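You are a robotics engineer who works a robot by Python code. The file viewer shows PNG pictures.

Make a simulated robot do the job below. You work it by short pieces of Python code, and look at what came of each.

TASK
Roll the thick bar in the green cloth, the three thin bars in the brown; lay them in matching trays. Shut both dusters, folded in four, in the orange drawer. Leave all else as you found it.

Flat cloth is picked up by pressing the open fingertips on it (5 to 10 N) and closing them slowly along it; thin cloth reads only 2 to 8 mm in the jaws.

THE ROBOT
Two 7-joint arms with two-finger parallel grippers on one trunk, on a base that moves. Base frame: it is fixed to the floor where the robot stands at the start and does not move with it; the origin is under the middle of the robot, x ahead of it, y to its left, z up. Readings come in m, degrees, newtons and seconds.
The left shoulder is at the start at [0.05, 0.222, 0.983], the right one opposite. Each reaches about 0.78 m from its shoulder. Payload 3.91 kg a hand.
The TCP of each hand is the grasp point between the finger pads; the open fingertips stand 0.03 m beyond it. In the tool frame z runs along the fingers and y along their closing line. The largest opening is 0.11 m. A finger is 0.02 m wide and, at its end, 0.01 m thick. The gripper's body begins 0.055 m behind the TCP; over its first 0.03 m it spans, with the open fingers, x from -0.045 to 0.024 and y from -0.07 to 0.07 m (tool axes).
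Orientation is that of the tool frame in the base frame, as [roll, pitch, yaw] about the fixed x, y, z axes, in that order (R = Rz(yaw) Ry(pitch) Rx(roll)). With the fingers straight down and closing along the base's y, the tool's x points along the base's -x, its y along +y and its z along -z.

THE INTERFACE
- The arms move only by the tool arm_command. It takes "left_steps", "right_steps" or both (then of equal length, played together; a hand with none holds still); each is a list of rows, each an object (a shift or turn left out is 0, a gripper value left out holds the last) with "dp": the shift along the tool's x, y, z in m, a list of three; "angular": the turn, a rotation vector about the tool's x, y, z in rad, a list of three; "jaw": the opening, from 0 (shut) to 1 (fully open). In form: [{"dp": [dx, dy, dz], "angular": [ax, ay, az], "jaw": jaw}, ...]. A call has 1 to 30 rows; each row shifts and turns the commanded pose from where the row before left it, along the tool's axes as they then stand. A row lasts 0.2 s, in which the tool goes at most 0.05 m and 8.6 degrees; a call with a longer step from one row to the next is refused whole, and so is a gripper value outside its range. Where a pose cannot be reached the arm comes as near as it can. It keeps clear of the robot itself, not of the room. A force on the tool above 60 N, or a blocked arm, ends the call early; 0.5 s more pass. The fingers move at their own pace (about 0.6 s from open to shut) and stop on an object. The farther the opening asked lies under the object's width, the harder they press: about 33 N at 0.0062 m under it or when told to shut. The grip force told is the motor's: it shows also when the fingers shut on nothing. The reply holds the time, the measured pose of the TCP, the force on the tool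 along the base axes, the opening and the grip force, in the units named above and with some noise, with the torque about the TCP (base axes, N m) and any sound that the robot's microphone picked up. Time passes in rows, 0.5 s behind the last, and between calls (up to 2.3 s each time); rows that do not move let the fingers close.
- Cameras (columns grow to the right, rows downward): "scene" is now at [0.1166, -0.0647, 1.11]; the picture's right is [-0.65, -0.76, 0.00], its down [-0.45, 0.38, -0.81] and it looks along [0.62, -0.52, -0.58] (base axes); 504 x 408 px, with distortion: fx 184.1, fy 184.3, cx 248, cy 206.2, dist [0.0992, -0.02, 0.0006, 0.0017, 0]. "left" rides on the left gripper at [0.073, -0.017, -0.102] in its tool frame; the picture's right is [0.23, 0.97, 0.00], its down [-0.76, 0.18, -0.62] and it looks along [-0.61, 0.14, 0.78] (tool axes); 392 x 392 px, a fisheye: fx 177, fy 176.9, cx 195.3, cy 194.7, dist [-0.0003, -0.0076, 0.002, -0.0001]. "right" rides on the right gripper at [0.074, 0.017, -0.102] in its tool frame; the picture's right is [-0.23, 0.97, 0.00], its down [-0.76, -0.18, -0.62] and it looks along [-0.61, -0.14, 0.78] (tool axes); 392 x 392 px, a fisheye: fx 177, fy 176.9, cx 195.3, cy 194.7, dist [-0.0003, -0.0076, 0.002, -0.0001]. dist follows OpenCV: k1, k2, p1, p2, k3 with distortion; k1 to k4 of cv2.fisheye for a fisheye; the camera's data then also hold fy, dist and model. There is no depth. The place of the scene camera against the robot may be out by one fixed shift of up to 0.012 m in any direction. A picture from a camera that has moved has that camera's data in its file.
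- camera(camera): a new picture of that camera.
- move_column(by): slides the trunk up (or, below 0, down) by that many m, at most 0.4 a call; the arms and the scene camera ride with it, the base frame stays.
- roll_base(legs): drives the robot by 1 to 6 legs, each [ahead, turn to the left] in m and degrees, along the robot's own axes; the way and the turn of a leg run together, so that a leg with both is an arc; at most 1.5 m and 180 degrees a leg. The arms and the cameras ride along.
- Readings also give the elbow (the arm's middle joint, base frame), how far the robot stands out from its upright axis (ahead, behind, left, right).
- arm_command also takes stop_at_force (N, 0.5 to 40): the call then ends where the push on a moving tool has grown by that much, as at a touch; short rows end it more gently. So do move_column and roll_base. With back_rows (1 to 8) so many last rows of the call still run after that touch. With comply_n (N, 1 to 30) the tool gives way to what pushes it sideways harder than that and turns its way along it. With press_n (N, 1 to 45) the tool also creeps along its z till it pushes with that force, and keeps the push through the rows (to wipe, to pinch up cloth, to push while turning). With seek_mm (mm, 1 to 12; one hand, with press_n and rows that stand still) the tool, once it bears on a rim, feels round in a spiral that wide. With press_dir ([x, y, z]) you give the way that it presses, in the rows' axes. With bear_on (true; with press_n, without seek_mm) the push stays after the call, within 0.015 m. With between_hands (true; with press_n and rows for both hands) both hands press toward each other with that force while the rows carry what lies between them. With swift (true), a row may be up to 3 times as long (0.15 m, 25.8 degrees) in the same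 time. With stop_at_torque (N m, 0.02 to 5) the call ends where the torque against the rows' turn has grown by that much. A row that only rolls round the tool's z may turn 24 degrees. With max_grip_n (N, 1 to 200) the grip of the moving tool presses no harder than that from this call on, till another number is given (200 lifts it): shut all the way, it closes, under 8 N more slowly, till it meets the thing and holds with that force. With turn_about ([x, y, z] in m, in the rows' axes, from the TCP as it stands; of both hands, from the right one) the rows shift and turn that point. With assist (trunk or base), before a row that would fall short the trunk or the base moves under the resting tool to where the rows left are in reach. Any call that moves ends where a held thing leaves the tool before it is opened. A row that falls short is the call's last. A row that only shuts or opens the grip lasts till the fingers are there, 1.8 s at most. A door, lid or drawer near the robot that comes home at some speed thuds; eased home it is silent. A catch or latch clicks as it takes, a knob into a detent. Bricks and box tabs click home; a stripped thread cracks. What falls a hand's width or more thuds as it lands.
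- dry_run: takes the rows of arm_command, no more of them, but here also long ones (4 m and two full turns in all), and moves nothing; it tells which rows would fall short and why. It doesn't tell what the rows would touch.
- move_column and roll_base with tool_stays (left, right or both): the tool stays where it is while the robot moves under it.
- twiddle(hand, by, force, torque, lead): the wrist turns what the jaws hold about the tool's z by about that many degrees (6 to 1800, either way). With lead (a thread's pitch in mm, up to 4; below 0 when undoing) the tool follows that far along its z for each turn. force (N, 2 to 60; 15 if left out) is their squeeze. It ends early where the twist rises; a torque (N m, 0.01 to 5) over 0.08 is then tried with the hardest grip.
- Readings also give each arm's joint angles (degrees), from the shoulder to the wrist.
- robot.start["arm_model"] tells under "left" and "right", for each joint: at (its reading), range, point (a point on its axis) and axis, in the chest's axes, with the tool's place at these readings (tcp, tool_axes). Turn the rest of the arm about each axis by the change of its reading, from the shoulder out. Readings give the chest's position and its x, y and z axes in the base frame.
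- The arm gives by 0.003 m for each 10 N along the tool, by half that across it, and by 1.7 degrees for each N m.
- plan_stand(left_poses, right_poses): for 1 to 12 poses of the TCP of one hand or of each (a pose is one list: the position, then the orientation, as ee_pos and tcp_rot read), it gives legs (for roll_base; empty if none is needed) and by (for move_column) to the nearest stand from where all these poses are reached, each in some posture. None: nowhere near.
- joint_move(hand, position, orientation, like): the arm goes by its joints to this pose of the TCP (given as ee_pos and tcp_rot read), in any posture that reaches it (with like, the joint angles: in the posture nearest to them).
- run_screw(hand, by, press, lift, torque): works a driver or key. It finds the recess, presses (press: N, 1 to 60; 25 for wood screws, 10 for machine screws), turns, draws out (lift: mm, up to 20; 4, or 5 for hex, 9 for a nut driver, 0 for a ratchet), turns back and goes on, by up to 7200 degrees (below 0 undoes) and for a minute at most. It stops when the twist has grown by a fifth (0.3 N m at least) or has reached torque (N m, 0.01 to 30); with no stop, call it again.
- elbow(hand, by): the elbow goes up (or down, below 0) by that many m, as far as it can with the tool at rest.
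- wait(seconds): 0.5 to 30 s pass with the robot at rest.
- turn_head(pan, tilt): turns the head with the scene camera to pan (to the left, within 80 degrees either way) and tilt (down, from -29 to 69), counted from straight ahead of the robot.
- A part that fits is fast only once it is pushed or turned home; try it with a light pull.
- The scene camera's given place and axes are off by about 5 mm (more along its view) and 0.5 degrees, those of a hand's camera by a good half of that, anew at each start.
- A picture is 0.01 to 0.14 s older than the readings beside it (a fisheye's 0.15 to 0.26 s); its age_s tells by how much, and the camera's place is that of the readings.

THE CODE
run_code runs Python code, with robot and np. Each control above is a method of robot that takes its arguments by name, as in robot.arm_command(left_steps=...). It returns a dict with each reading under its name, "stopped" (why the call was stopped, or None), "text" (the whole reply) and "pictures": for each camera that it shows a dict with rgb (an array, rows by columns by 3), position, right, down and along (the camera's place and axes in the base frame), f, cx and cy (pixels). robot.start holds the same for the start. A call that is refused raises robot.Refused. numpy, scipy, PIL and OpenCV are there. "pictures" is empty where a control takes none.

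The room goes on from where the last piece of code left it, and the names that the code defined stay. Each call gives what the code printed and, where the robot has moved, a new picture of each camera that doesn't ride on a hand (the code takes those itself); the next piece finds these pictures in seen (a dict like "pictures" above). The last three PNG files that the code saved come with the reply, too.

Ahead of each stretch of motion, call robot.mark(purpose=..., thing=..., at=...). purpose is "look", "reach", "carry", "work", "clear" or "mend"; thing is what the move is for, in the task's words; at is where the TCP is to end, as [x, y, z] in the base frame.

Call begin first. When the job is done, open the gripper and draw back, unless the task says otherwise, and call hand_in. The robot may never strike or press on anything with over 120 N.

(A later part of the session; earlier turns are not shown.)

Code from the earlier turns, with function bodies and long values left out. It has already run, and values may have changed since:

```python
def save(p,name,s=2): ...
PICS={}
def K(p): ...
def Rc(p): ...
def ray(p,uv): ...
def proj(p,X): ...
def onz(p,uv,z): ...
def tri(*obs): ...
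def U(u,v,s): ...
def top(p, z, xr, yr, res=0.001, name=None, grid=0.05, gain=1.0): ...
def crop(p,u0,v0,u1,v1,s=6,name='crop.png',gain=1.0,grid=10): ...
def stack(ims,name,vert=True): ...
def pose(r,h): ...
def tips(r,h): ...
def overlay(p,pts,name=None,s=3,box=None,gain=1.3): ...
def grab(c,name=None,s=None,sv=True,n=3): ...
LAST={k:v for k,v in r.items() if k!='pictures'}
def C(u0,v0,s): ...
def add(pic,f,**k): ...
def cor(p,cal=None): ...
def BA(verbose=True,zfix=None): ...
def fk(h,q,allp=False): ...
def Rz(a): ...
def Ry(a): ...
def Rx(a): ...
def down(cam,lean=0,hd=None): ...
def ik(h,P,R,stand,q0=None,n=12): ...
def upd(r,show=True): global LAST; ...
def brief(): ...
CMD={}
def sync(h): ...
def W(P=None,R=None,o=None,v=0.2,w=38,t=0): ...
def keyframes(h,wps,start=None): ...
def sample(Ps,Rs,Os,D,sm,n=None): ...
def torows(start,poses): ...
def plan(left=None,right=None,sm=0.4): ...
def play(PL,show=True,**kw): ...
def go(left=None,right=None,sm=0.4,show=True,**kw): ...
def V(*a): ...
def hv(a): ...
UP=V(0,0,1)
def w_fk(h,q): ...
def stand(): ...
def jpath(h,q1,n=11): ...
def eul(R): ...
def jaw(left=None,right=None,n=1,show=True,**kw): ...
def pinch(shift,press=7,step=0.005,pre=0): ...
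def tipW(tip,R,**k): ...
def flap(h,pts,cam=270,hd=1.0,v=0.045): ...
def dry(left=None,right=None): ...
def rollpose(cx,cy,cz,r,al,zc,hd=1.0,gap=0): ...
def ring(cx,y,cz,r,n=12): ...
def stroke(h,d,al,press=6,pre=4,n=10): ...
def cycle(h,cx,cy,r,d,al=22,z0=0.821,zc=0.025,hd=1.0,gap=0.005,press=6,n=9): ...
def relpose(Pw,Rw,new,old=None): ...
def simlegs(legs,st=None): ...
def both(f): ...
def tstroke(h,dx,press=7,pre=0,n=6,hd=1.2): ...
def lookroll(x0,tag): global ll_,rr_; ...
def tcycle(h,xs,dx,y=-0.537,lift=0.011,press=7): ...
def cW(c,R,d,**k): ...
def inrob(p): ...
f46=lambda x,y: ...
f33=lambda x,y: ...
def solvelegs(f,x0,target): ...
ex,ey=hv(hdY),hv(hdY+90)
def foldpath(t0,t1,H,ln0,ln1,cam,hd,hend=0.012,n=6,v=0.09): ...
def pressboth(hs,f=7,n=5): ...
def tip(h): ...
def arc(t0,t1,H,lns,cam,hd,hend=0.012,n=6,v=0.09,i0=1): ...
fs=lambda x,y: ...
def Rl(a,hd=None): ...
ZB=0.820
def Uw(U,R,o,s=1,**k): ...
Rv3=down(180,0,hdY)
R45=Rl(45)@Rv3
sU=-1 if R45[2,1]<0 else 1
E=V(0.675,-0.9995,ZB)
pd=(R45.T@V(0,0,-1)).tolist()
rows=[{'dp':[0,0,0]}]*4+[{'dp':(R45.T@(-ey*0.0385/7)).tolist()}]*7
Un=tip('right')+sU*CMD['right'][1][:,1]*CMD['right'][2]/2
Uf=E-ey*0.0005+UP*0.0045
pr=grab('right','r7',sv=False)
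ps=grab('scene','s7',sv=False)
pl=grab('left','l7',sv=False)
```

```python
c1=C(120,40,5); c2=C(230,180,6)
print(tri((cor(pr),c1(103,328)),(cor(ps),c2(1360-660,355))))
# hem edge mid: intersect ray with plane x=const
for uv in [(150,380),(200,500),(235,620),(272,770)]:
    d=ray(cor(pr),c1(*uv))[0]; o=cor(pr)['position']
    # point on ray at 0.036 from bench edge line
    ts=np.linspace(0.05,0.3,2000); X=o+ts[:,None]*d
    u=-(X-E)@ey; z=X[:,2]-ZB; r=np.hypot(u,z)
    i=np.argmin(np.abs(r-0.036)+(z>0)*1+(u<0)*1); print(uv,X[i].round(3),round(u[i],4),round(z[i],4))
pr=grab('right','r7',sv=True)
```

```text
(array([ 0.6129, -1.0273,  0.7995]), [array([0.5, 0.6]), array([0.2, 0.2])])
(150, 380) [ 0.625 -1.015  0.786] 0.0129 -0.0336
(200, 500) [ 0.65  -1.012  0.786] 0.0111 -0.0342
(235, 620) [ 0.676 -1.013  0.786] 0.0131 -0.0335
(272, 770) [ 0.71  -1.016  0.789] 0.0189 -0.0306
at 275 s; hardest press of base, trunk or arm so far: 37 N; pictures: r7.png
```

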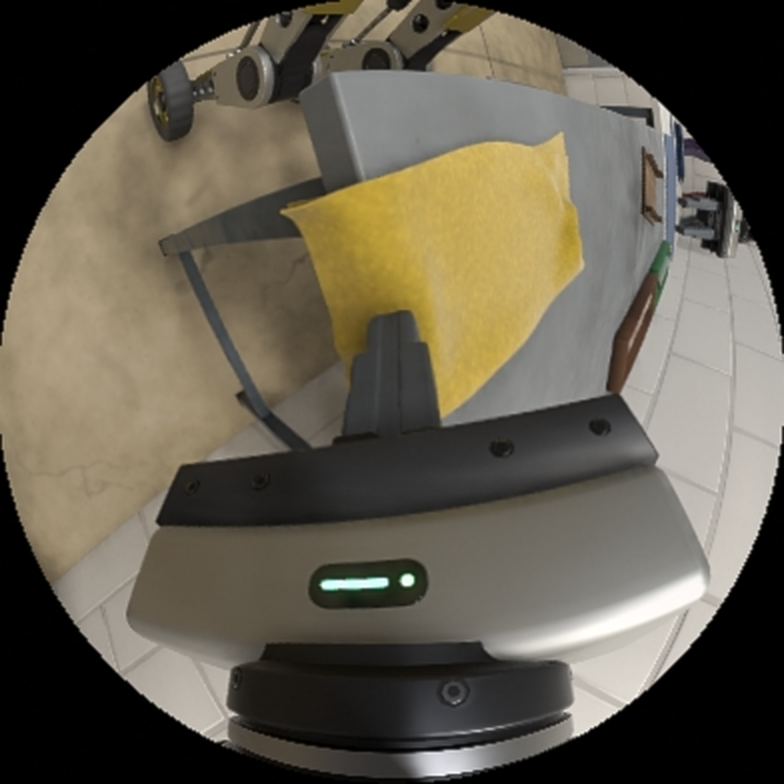

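```python
R70=Rl(70)@Rv3
def EP(u,z): return E-ey*u+UP*z
w=[tipW(EP(0.018,0.016),Rl(50)@Rv3,v=0.08),Uw(EP(0.022,0.02),R70,0.07,sU,t=0.9)]
dry(right=w+[Uw(EP(-0.018,0.02),R70,0.07,sU)])
robot.mark(purpose='mend',thing='yellow duster, grip the hanging end anew',at=w[-1]['P'].tolist())
go(right=w)
pr=grab('right','r8'); ps=grab('scene','s8',sv=False)
crop(ps,230,180,380,280,6,'b.png',1.5,0)
```

```text
every row is in reach
t 277.3 stopped: None base [0.2915, -0.7072, 3.3] chest 1.1834
  left [0.6781, -0.5188, 0.9278] [175.3, -49.7, -83.9] F [0.0, -0.4, -1.6] open 0.0298 grip 0.1 q [66, 65, -86, 106, -55, 52, -71] elb [0.45, -0.215, 1.126]
  right [0.6776, -1.0636, 0.8141] [110.6, -0.3, -176.6] F [5.7, -4.4, -2.5] open 0.0701 grip 0.0 q [22, 56, -39, 50, 135, -95, -33] elb [0.451, -1.162, 1.025]
  >> right joints allow a turn about the tool's z of: [210.0, -140.0]
  >> hardest press of base, trunk or arm so far: 37 N
  >> stops so far: 1
at 277 s; hardest press of base, trunk or arm so far: 37 N; pictures: scene, r8.png, b.png
```

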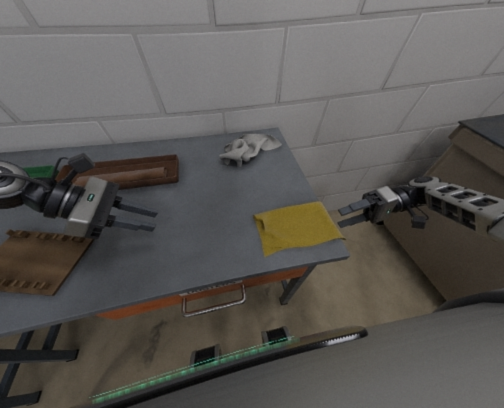

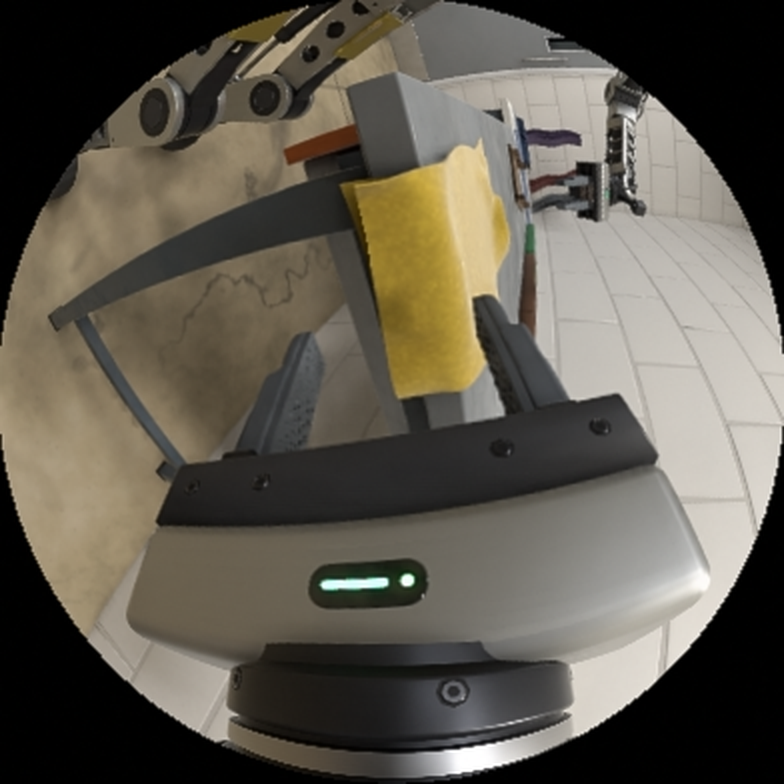

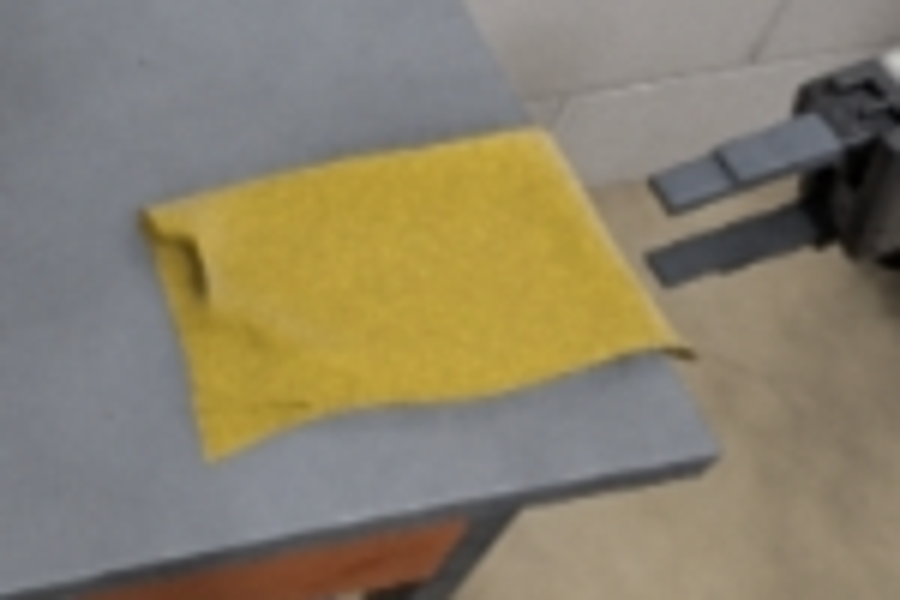

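```python
p7=cor(PICS['r7']); p8=cor(pr)
crop(pr,150,70,270,220,7,'a.png',1.2,10)
print(tri((p7,c1(103,328)),(p8,(177.5,92))))
for uv in [(185,125),(190,150),(193,165),(196,185),(198,197)]:
    d=ray(p8,uv)[0]; o=p8['position']
    ts=np.linspace(0.05,0.3,2000); X=o+ts[:,None]*d
    u=-(X-E)@ey; z=X[:,2]-ZB; r=np.hypot(u,z)
    i=np.argmin(np.abs(r-0.034)+(z>0)*1+(u<0)*1); print(uv,X[i].round(3),round(u[i],4),round(z[i],4), proj(p7,X[i]).round(1))
overlay(p7,[EP(u,z)+ex*dx for u,z in[(0.013,-0.033),(0.02,-0.027),(0.025,-0.022)] for dx in(-0.03,0,0.03)],'b.png',6,(120,80,240,220),1.2)
```

```text
(array([ 0.6119, -1.027 ,  0.7981]), [array([-0.2, -0.6]), array([0.2, 0.6])])
(185, 125) [ 0.641 -1.027  0.797] 0.0252 -0.0228 [[149.5 137.3]]
(190, 150) [ 0.668 -1.019  0.792] 0.0194 -0.0279 [[162.  160.6]]
(193, 165) [ 0.687 -1.016  0.789] 0.0169 -0.0306 [[168.5 174.7]]
(196, 185) [ 0.711 -1.016  0.787] 0.0189 -0.0327 [[173.2 193.9]]
(198, 197) [ 0.728 -1.017  0.786] 0.0201 -0.0339 [[176.3 205.2]]
at 277 s; hardest press of base, trunk or arm so far: 37 N; pictures: a.png, b.png
```

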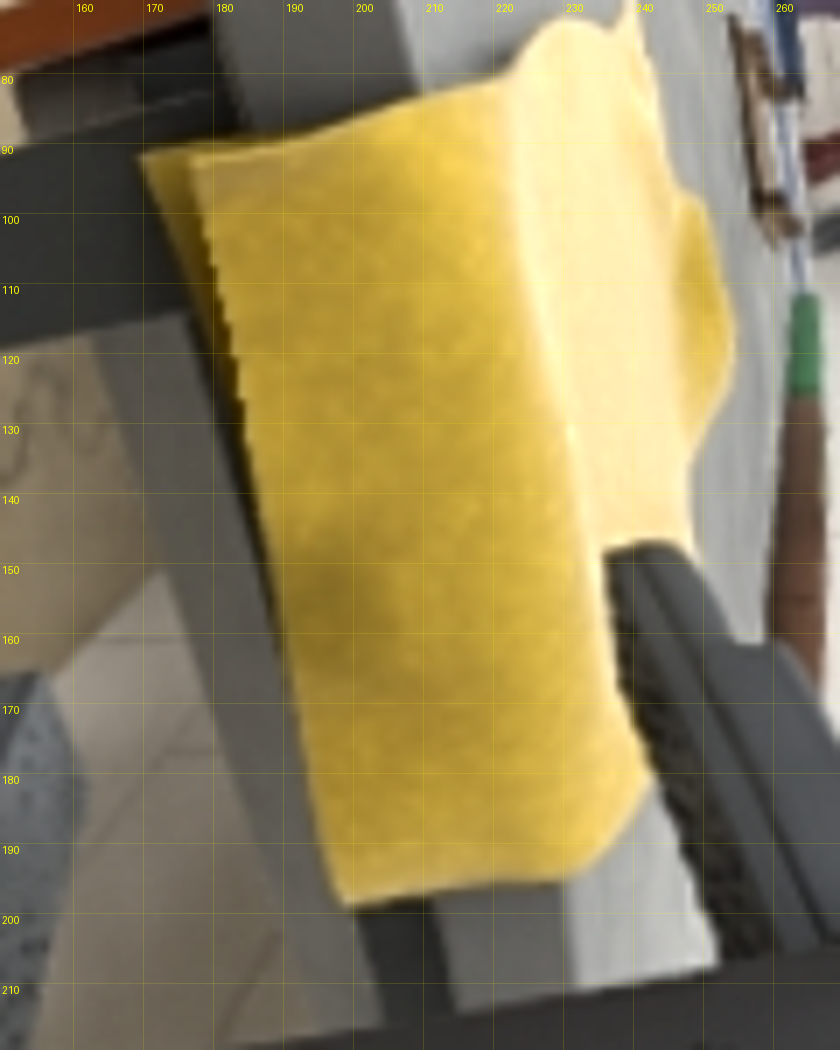

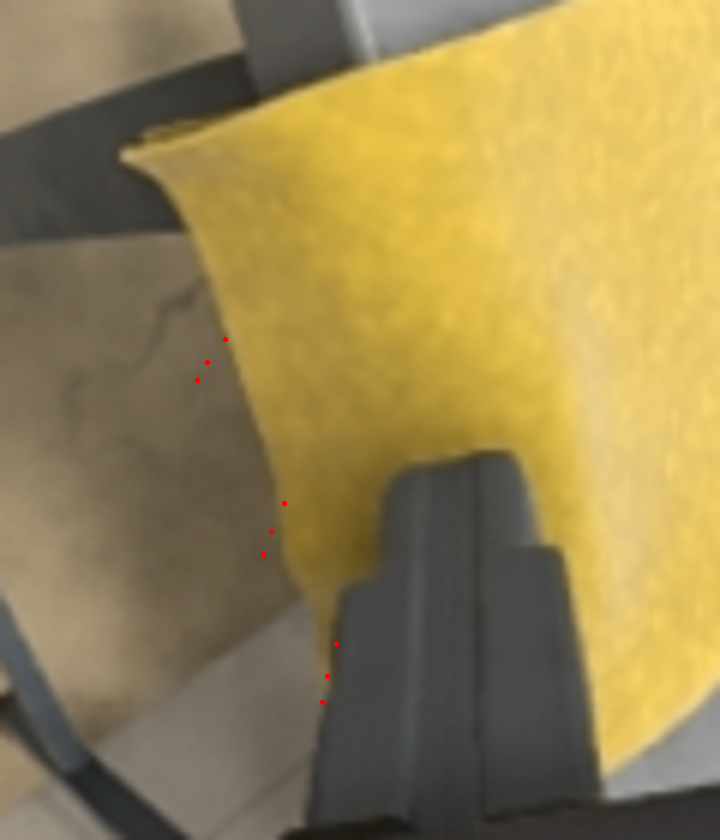

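```python
def Lw(u,z,o,R=None,**k): return Uw(EP(u,z),R70 if R is None else R,o,-sU,**k)
w=[Lw(0.02,-0.05,0.07,v=0.08),Lw(-0.007,-0.047,0.07,v=0.06),Lw(-0.005,-0.039,0.07,v=0.04),Lw(0.007,-0.028,0.07,v=0.04),Lw(0.011,-0.016,0.066,v=0.04),Lw(0.011,-0.004,0.04,t=0.8)]
go(right=w,sm=0.2)
pr=grab('right','r9',sv=False); ps=grab('scene','s9',sv=False)
crop(pr,130,60,290,230,6,'a.png',1.2,0)
crop(ps,230,180,380,280,6,'b.png',1.5,0)
```

```text
t 280.3 stopped: None base [0.2915, -0.7072, 3.3] chest 1.1836
  left [0.6781, -0.5188, 0.9277] [175.3, -49.7, -83.9] F [-1.2, -1.3, -1.8] open 0.0298 grip 0.1 q [66, 65, -86, 106, -55, 52, -71] elb [0.45, -0.215, 1.126]
  right [0.6764, -1.0339, 0.8419] [110.8, -0.3, -176.6] F [5.2, -3.7, -2.1] open 0.0398 grip 0.1 q [17, 61, -37, 65, 139, -87, -26] elb [0.433, -1.178, 1.042]
  >> right joints allow a turn about the tool's z of: [210.0, -150.0]
  >> hardest press of base, trunk or arm so far: 37 N
  >> stops so far: 1
at 280 s; hardest press of base, trunk or arm so far: 37 N; pictures: scene, a.png, b.png
```

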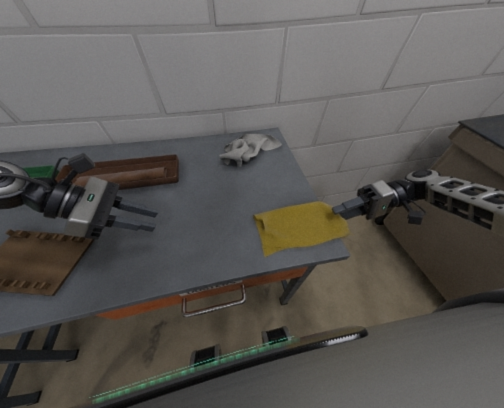

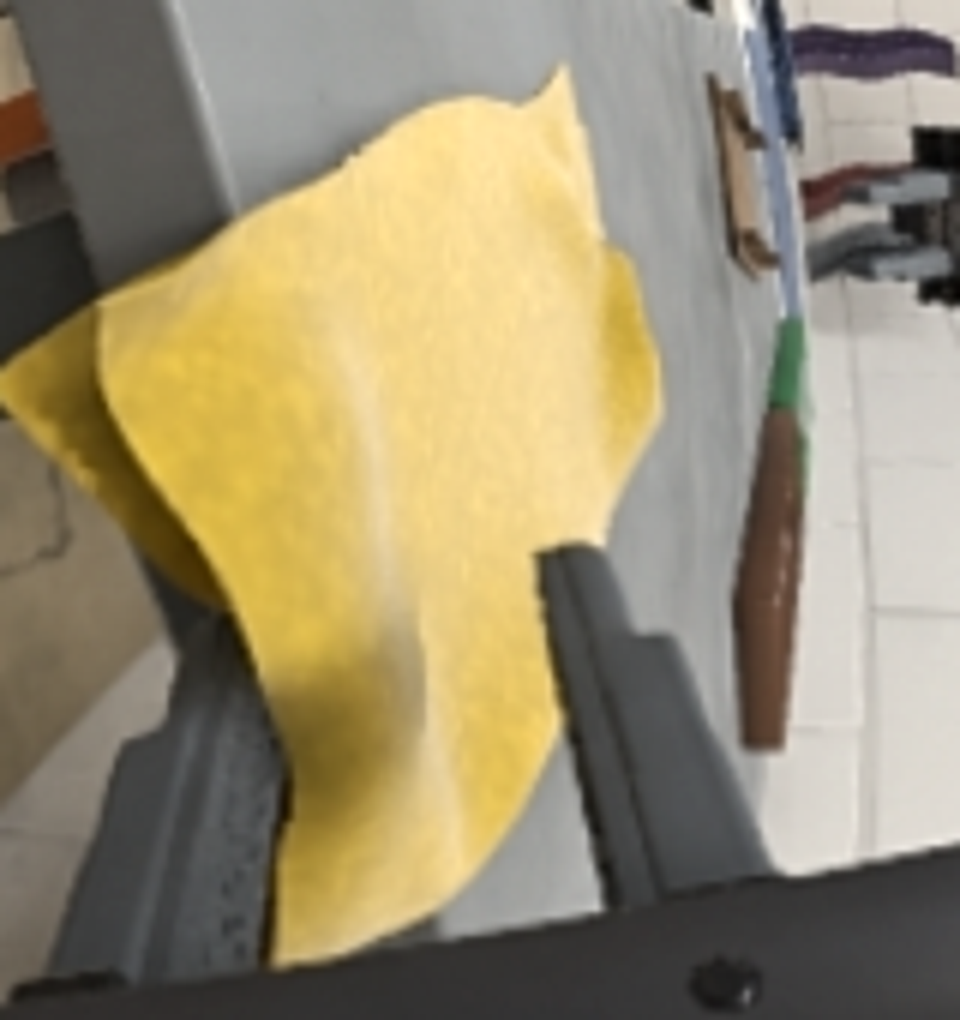

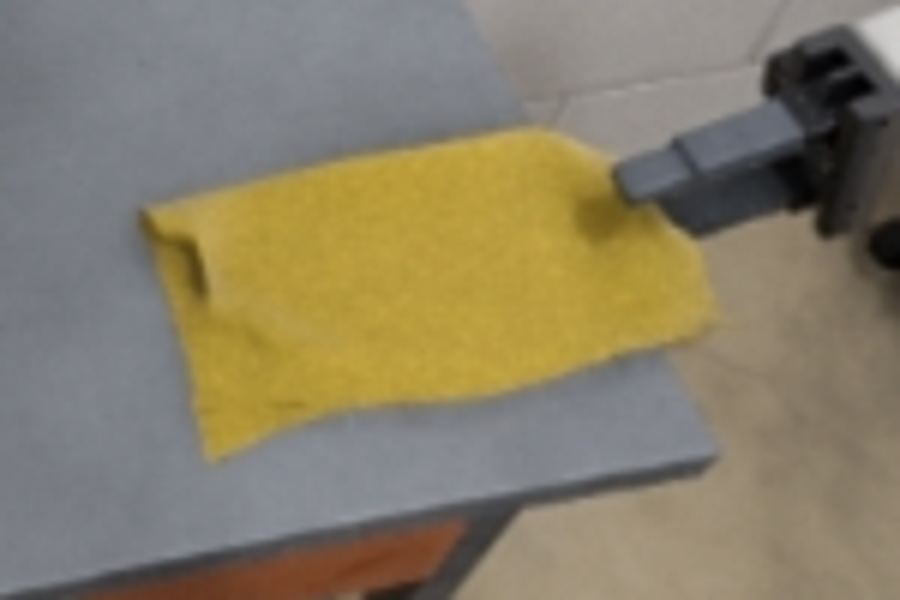

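```python
pr=grab('right','r9',sv=False,n=6)
P,R=pose(LAST,'right'); o=LAST['right_opening']
Lc=P+R[:,2]*0.03-sU*R[:,1]*o/2
pts=[Lc+R[:,0]*dx-R[:,2]*s for dx in(-0.01,0,0.01) for s in(0,0.01,0.02,0.03)]
print(proj(cor(pr),pts).round(1)); print((Lc-E).round(4))
overlay(cor(pr),pts,'a.png',12,(135,130,215,215),1.7)
crop(pr,135,130,215,215,12,'b.png',2.2,0)
```

```text
[[178.1 178.1]
 [177.2 184.3]
 [176.2 191.3]
 [175.1 199. ]
 [175.  169.2]
 [173.8 175.1]
 [172.6 181.8]
 [171.2 189.2]
 [171.7 159.7]
 [170.3 165.2]
 [168.8 171.5]
 [167.  178.6]]
[ 0.     -0.0135 -0.0074]
at 280 s; hardest press of base, trunk or arm so far: 37 N; pictures: a.png, b.png
```

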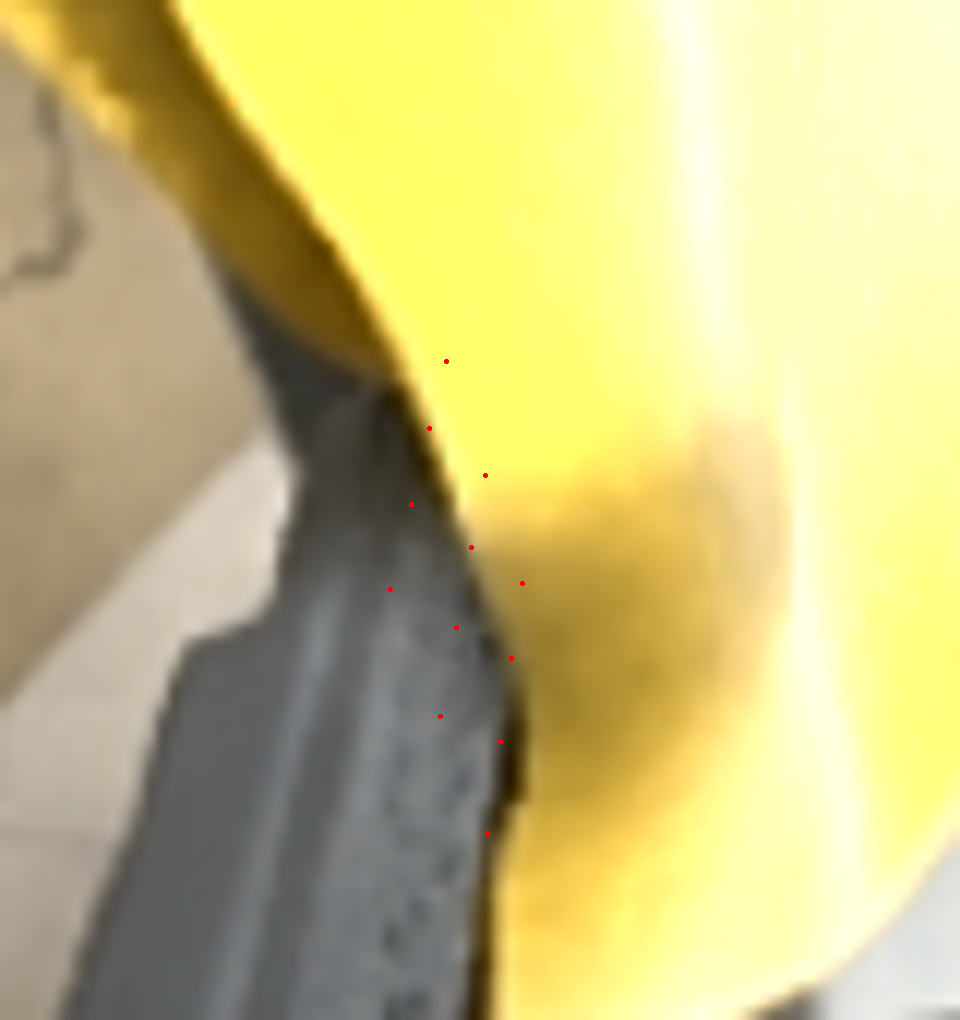

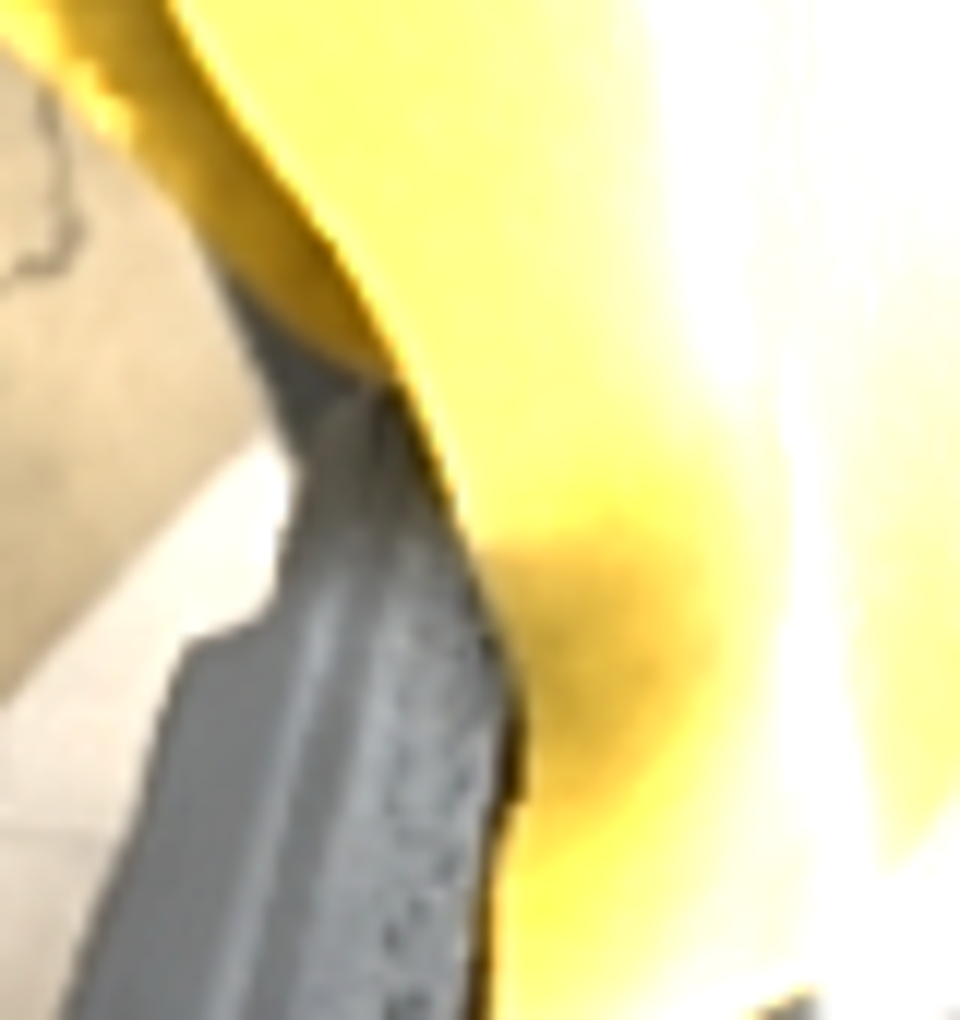

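```python
w=[Lw(0.003,0.003,0.034,v=0.03)]
Tc=w[0]['P']+R70[:,2]*0.003
w+= [W(Tc,R70,0.0,t=1.2)]
go(right=w,sm=0.2)
pr=grab('right','r10',sv=False); ps=grab('scene','s10',sv=False); pl=grab('left','l10',sv=False)
crop(pr,130,60,290,230,6,'a.png',1.1,0)
stack([crop(pl,170,0,280,110,6,None,1.2,0),crop(ps,230,180,380,280,6,None,1.5,0)],'b.png',False)
```

```text
t 282.8 stopped: None base [0.2915, -0.7072, 3.3] chest 1.1836
  left [0.6781, -0.5188, 0.9277] [175.3, -49.7, -83.9] F [-0.6, 0.1, -2.8] open 0.0298 grip 0.0 q [66, 65, -86, 106, -55, 52, -71] elb [0.45, -0.215, 1.126]
  right [0.6761, -1.0239, 0.8443] [110.8, -0.3, -176.6] F [4.0, -4.2, -1.8] open 0.0038 grip 18.6 q [16, 62, -37, 68, 139, -85, -25] elb [0.43, -1.179, 1.043]
  >> right joints allow a turn about the tool's z of: [210.0, -160.0]
  >> hardest press of base, trunk or arm so far: 37 N
  >> stops so far: 1
at 283 s; hardest press of base, trunk or arm so far: 37 N; pictures: scene, a.png, b.png
```

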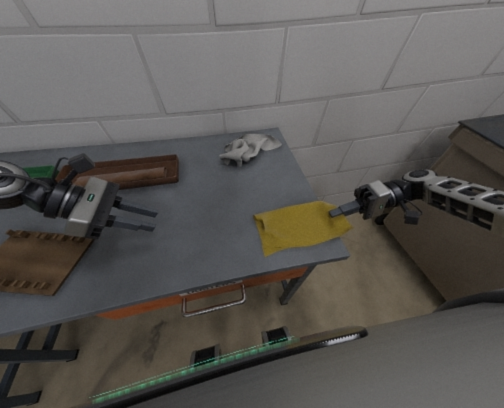

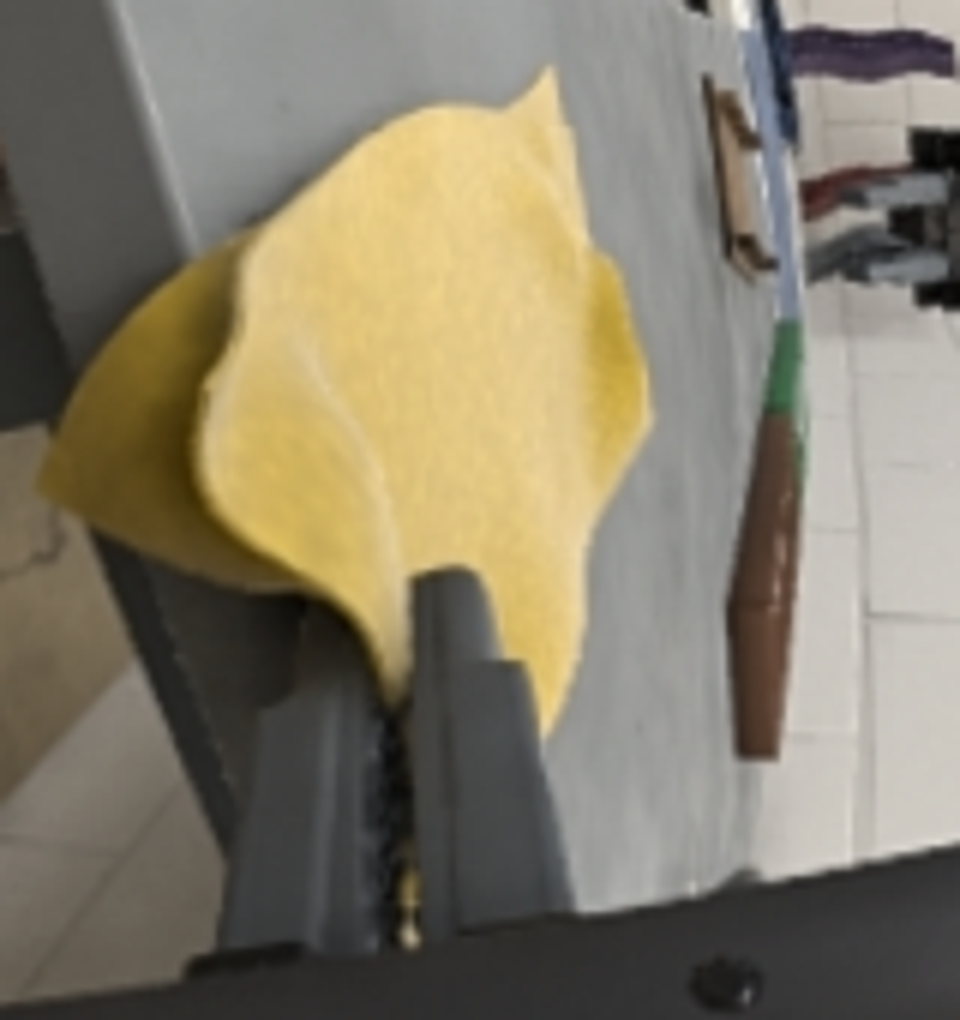

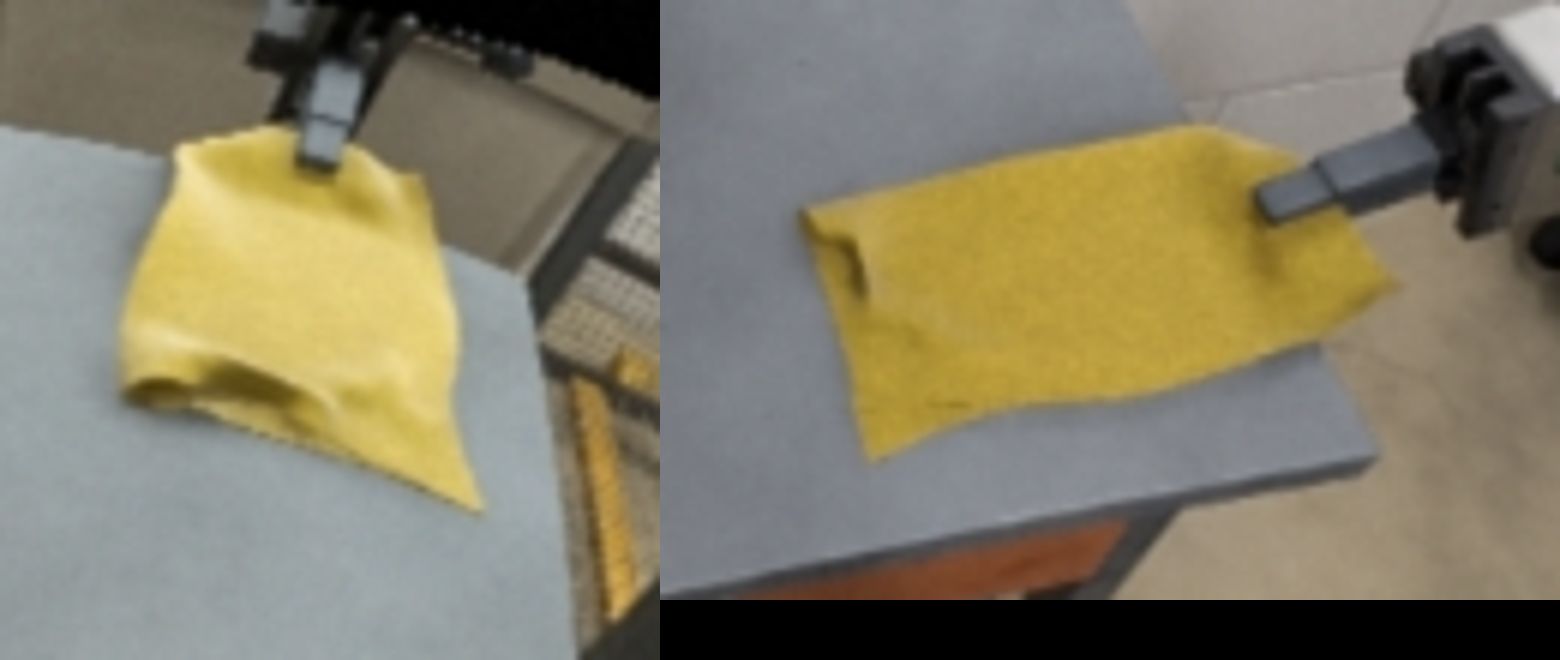

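```python
sync('right'); t0=tip('right'); print(t0)
t1=V(0.656,-0.826,0.837)
def foldY(t0,t1,H,angs,Rb,v=0.1):
    w=[];n=len(angs)
    for i,a in enumerate(angs):
        an=np.pi*(i+1)/n; s=(1-np.cos(an))/2
        w.append(tipW(t0+(t1-t0)*s+UP*H*np.sin(an),Rl(a)@Rb,v=v if i<n-1 else v*0.6))
    return w
w=foldY(t0,t1,0.058,[55,37,15,-8,-28,-40],Rv3)
dry(right=w)
robot.mark(purpose='work',thing='yellow duster, second fold',at=w[-1]['P'].tolist())
go(right=w[:3],show=True)
pr=grab('right','r11',sv=False); ps=grab('scene','s11',sv=False); pl=grab('left','l11',sv=False)
crop(pr,100,60,300,230,5,'a.png',1.1,0)
stack([crop(pl,170,0,280,110,6,None,1.2,0),crop(ps,230,180,380,280,6,None,1.5,0)],'b.png',False)
```

```text
[ 0.6744 -0.9959  0.8336]
every row is in reach
t 285.4 stopped: None base [0.2915, -0.7072, 3.3] chest 1.1836
  left [0.6782, -0.5189, 0.9278] [175.3, -49.7, -83.9] F [-0.5, -1.0, -0.6] open 0.0298 grip 0.0 q [66, 65, -86, 106, -55, 52, -71] elb [0.45, -0.215, 1.126]
  right [0.6656, -0.9188, 0.9225] [164.9, 0.0, -176.8] F [3.5, -0.1, -2.4] open 0.0034 grip 33.0 q [39, 64, -47, 121, 80, -85, 48] elb [0.475, -1.181, 1.08]
  >> right joints allow a turn about the tool's z of: [120.0, -220.0]
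  >> hardest press of base, trunk or arm so far: 37 N
  >> stops so far: 1
at 286 s; hardest press of base, trunk or arm so far: 37 N; pictures: scene, a.png, b.png
```

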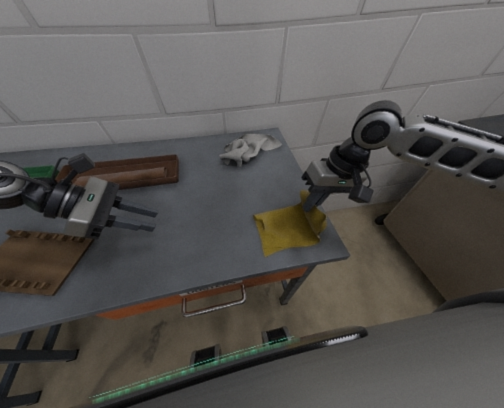

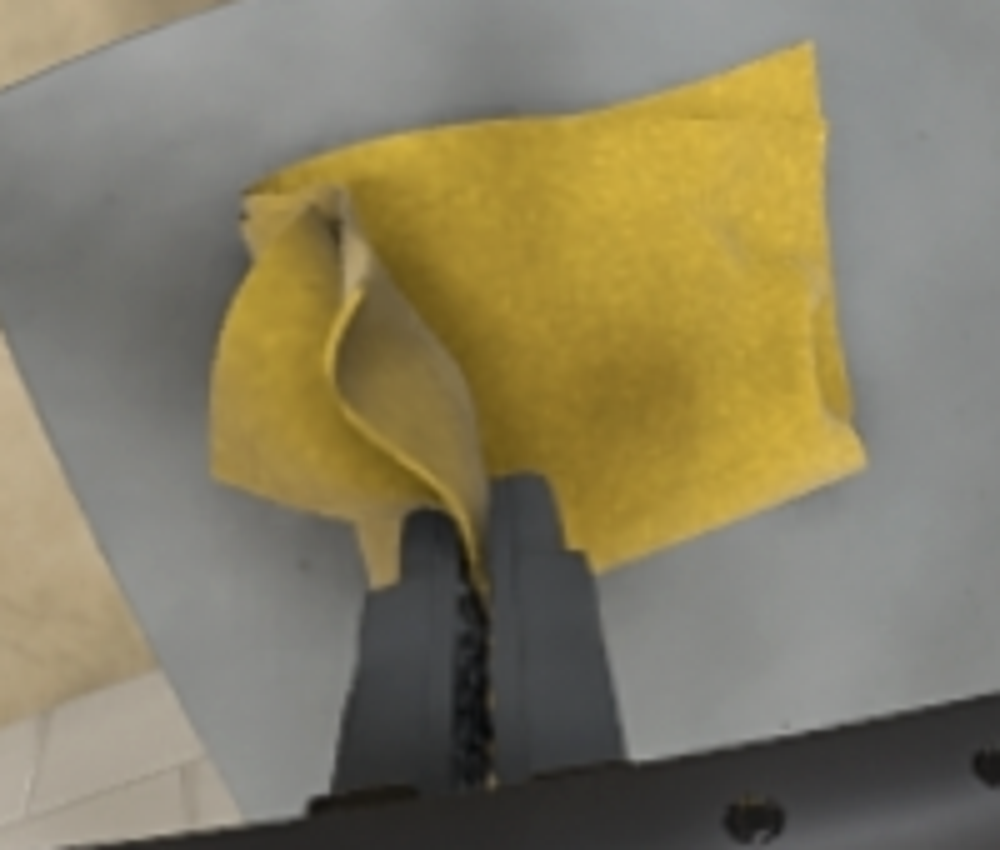

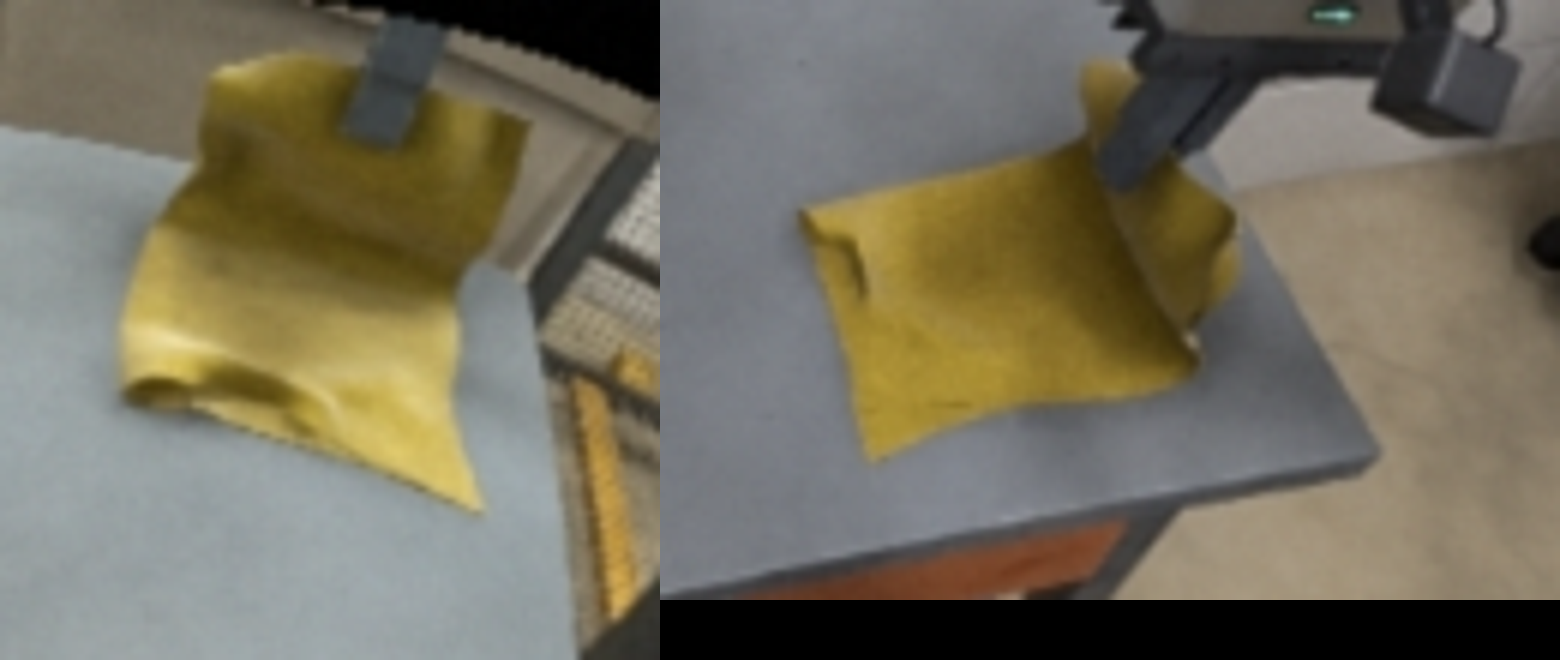

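```python
go(right=w[3:],show=True)
pr=grab('right','r12',sv=False); ps=grab('scene','s12',sv=False); pl=grab('left','l12',sv=False)
crop(pr,100,60,300,230,5,'a.png',1.1,0)
stack([crop(pl,170,0,280,110,6,None,1.2,0),crop(ps,230,180,380,280,6,None,1.5,0)],'b.png',False)
top(cor(pr),0.825,(0.54,0.78),(-1.0,-0.72),0.0004,'t.png',0.02,1.2)
```

```text
t 288.0 stopped: None base [0.2915, -0.7072, 3.3] chest 1.1831
  left [0.6781, -0.5186, 0.9278] [175.3, -49.7, -83.9] F [-0.5, -0.9, -0.9] open 0.0298 grip 0.1 q [66, 65, -86, 106, -55, 52, -71] elb [0.45, -0.215, 1.126]
  right [0.6546, -0.8072, 0.8605] [-140.1, 0.1, -176.7] F [1.3, 1.1, 0.1] open 0.0031 grip 33.5 q [73, 14, -105, 98, 69, -114, 89] elb [0.639, -0.962, 1.091]
  >> right joints allow a turn about the tool's z of: [80.0, -260.0]
  >> hardest press of base, trunk or arm so far: 37 N
  >> stops so far: 1
at 288 s; hardest press of base, trunk or arm so far: 37 N; pictures: scene, a.png, b.png, t.png
```

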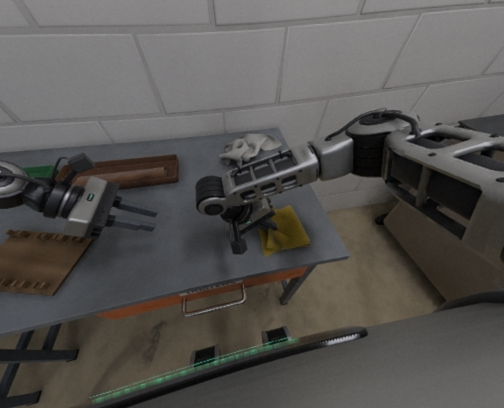

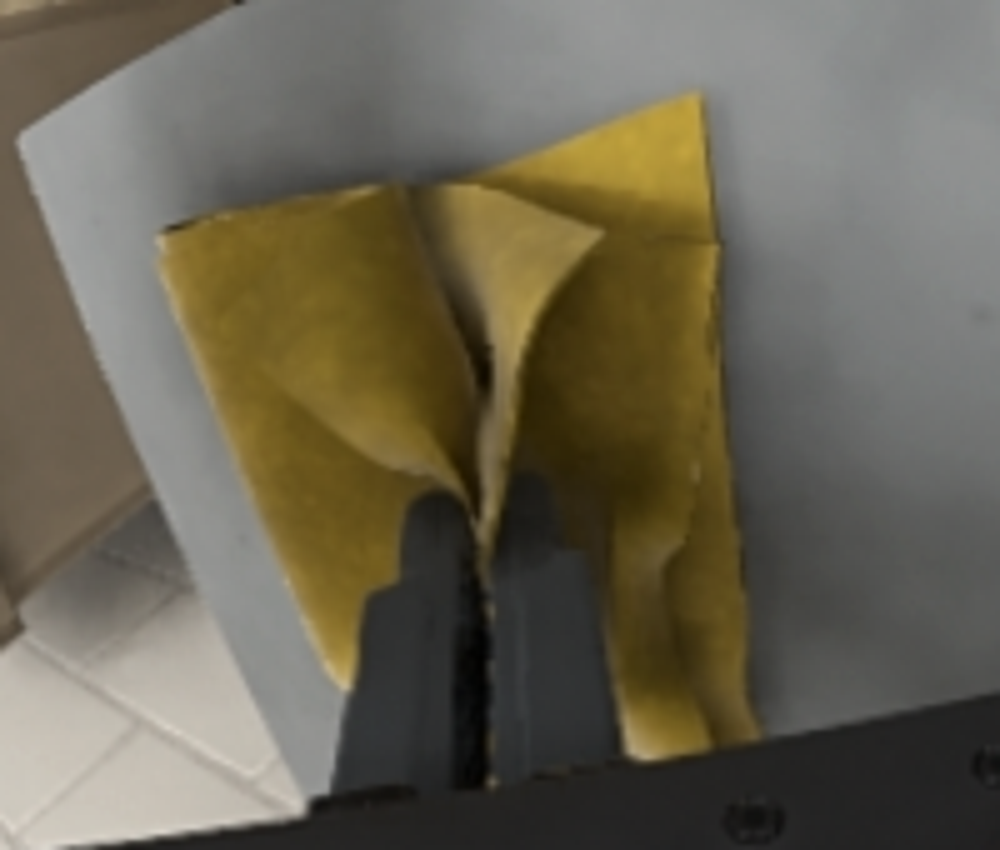

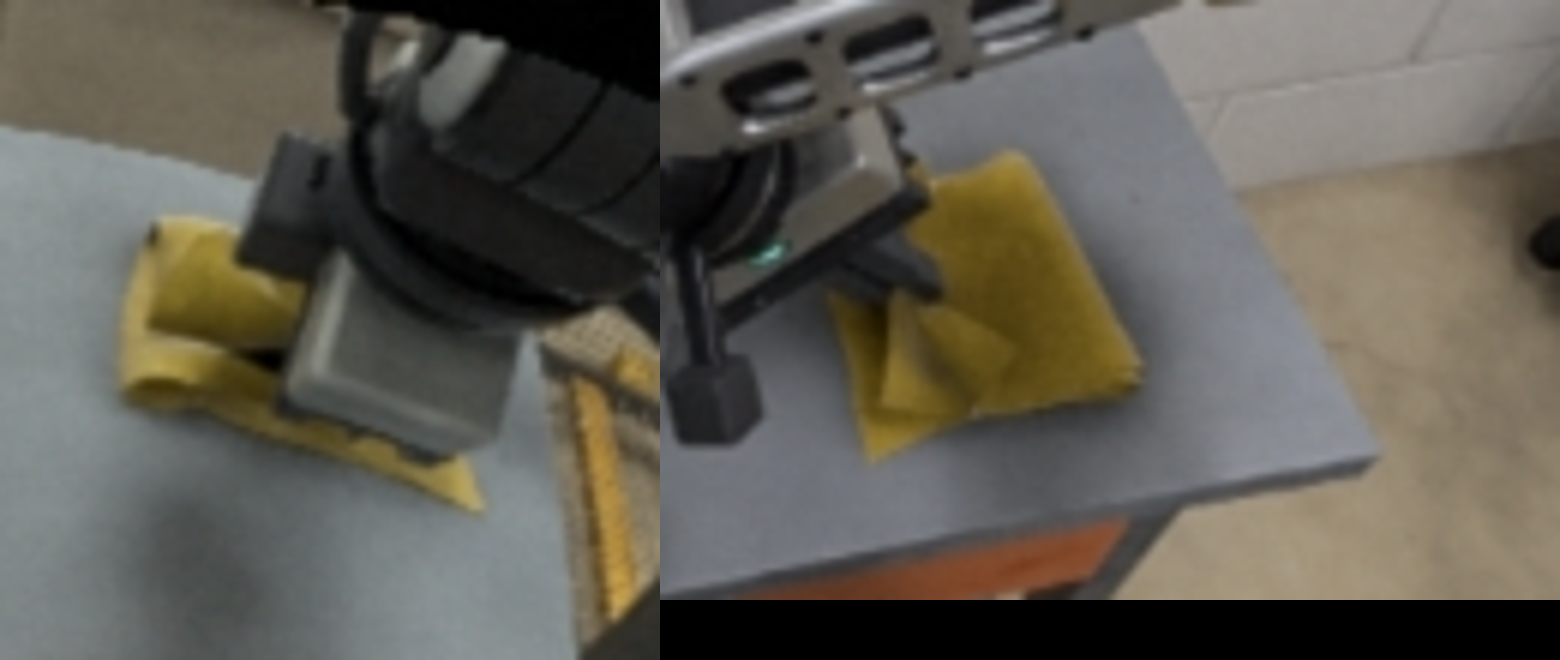

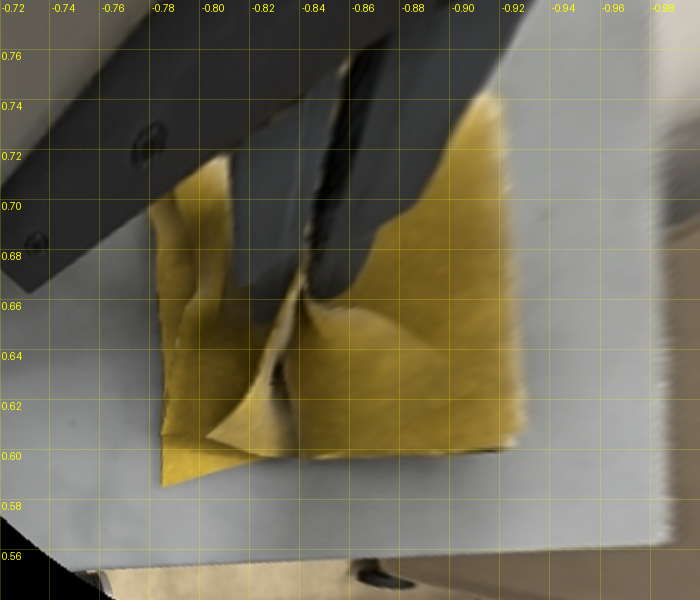

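```python
Rr=CMD['right'][1]; t=tip('right')
robot.mark(purpose='clear',thing='yellow duster',at=[0.652,-0.745,0.89])
go(right=[tipW(t+ey*0.007,Rr,v=0.04),tipW(t+ey*0.008+UP*0.001,Rr,o=0.011,t=0.5),tipW(t+ey*0.05+UP*0.006,Rr,v=0.05),tipW(t+ey*0.065+UP*0.035,Rl(-32)@Rv3,v=0.08)],sm=0.2)
pr=grab('right','r13',sv=False); ps=grab('scene','s13',sv=False); pl=grab('left','l13',sv=False)
crop(pr,100,60,300,230,5,'a.png',1.1,0)
stack([crop(pl,170,0,280,110,6,None,1.2,0),crop(ps,230,180,380,280,6,None,1.5,0)],'b.png',False)
top(cor(ps),0.827,(0.54,0.78),(-1.0,-0.72),0.0004,'t.png',0.02,1.5)
```

```text
t 290.6 stopped: None base [0.2915, -0.7072, 3.3] chest 1.1836
  left [0.6781, -0.5187, 0.9278] [175.3, -49.7, -83.9] F [-0.6, 0.0, -1.7] open 0.0298 grip 0.0 q [66, 65, -86, 106, -55, 52, -71] elb [0.45, -0.215, 1.126]
  right [0.6509, -0.7452, 0.8979] [-148.1, 0.2, -176.5] F [2.3, 1.9, -1.8] open 0.0106 grip 0.3 q [88, 4, -112, 96, 87, -100, 93] elb [0.655, -0.913, 1.166]
  >> right joints allow a turn about the tool's z of: [80.0, -260.0]
  >> hardest press of base, trunk or arm so far: 37 N
  >> stops so far: 1
at 291 s; hardest press of base, trunk or arm so far: 37 N; pictures: scene, a.png, b.png, t.png
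```

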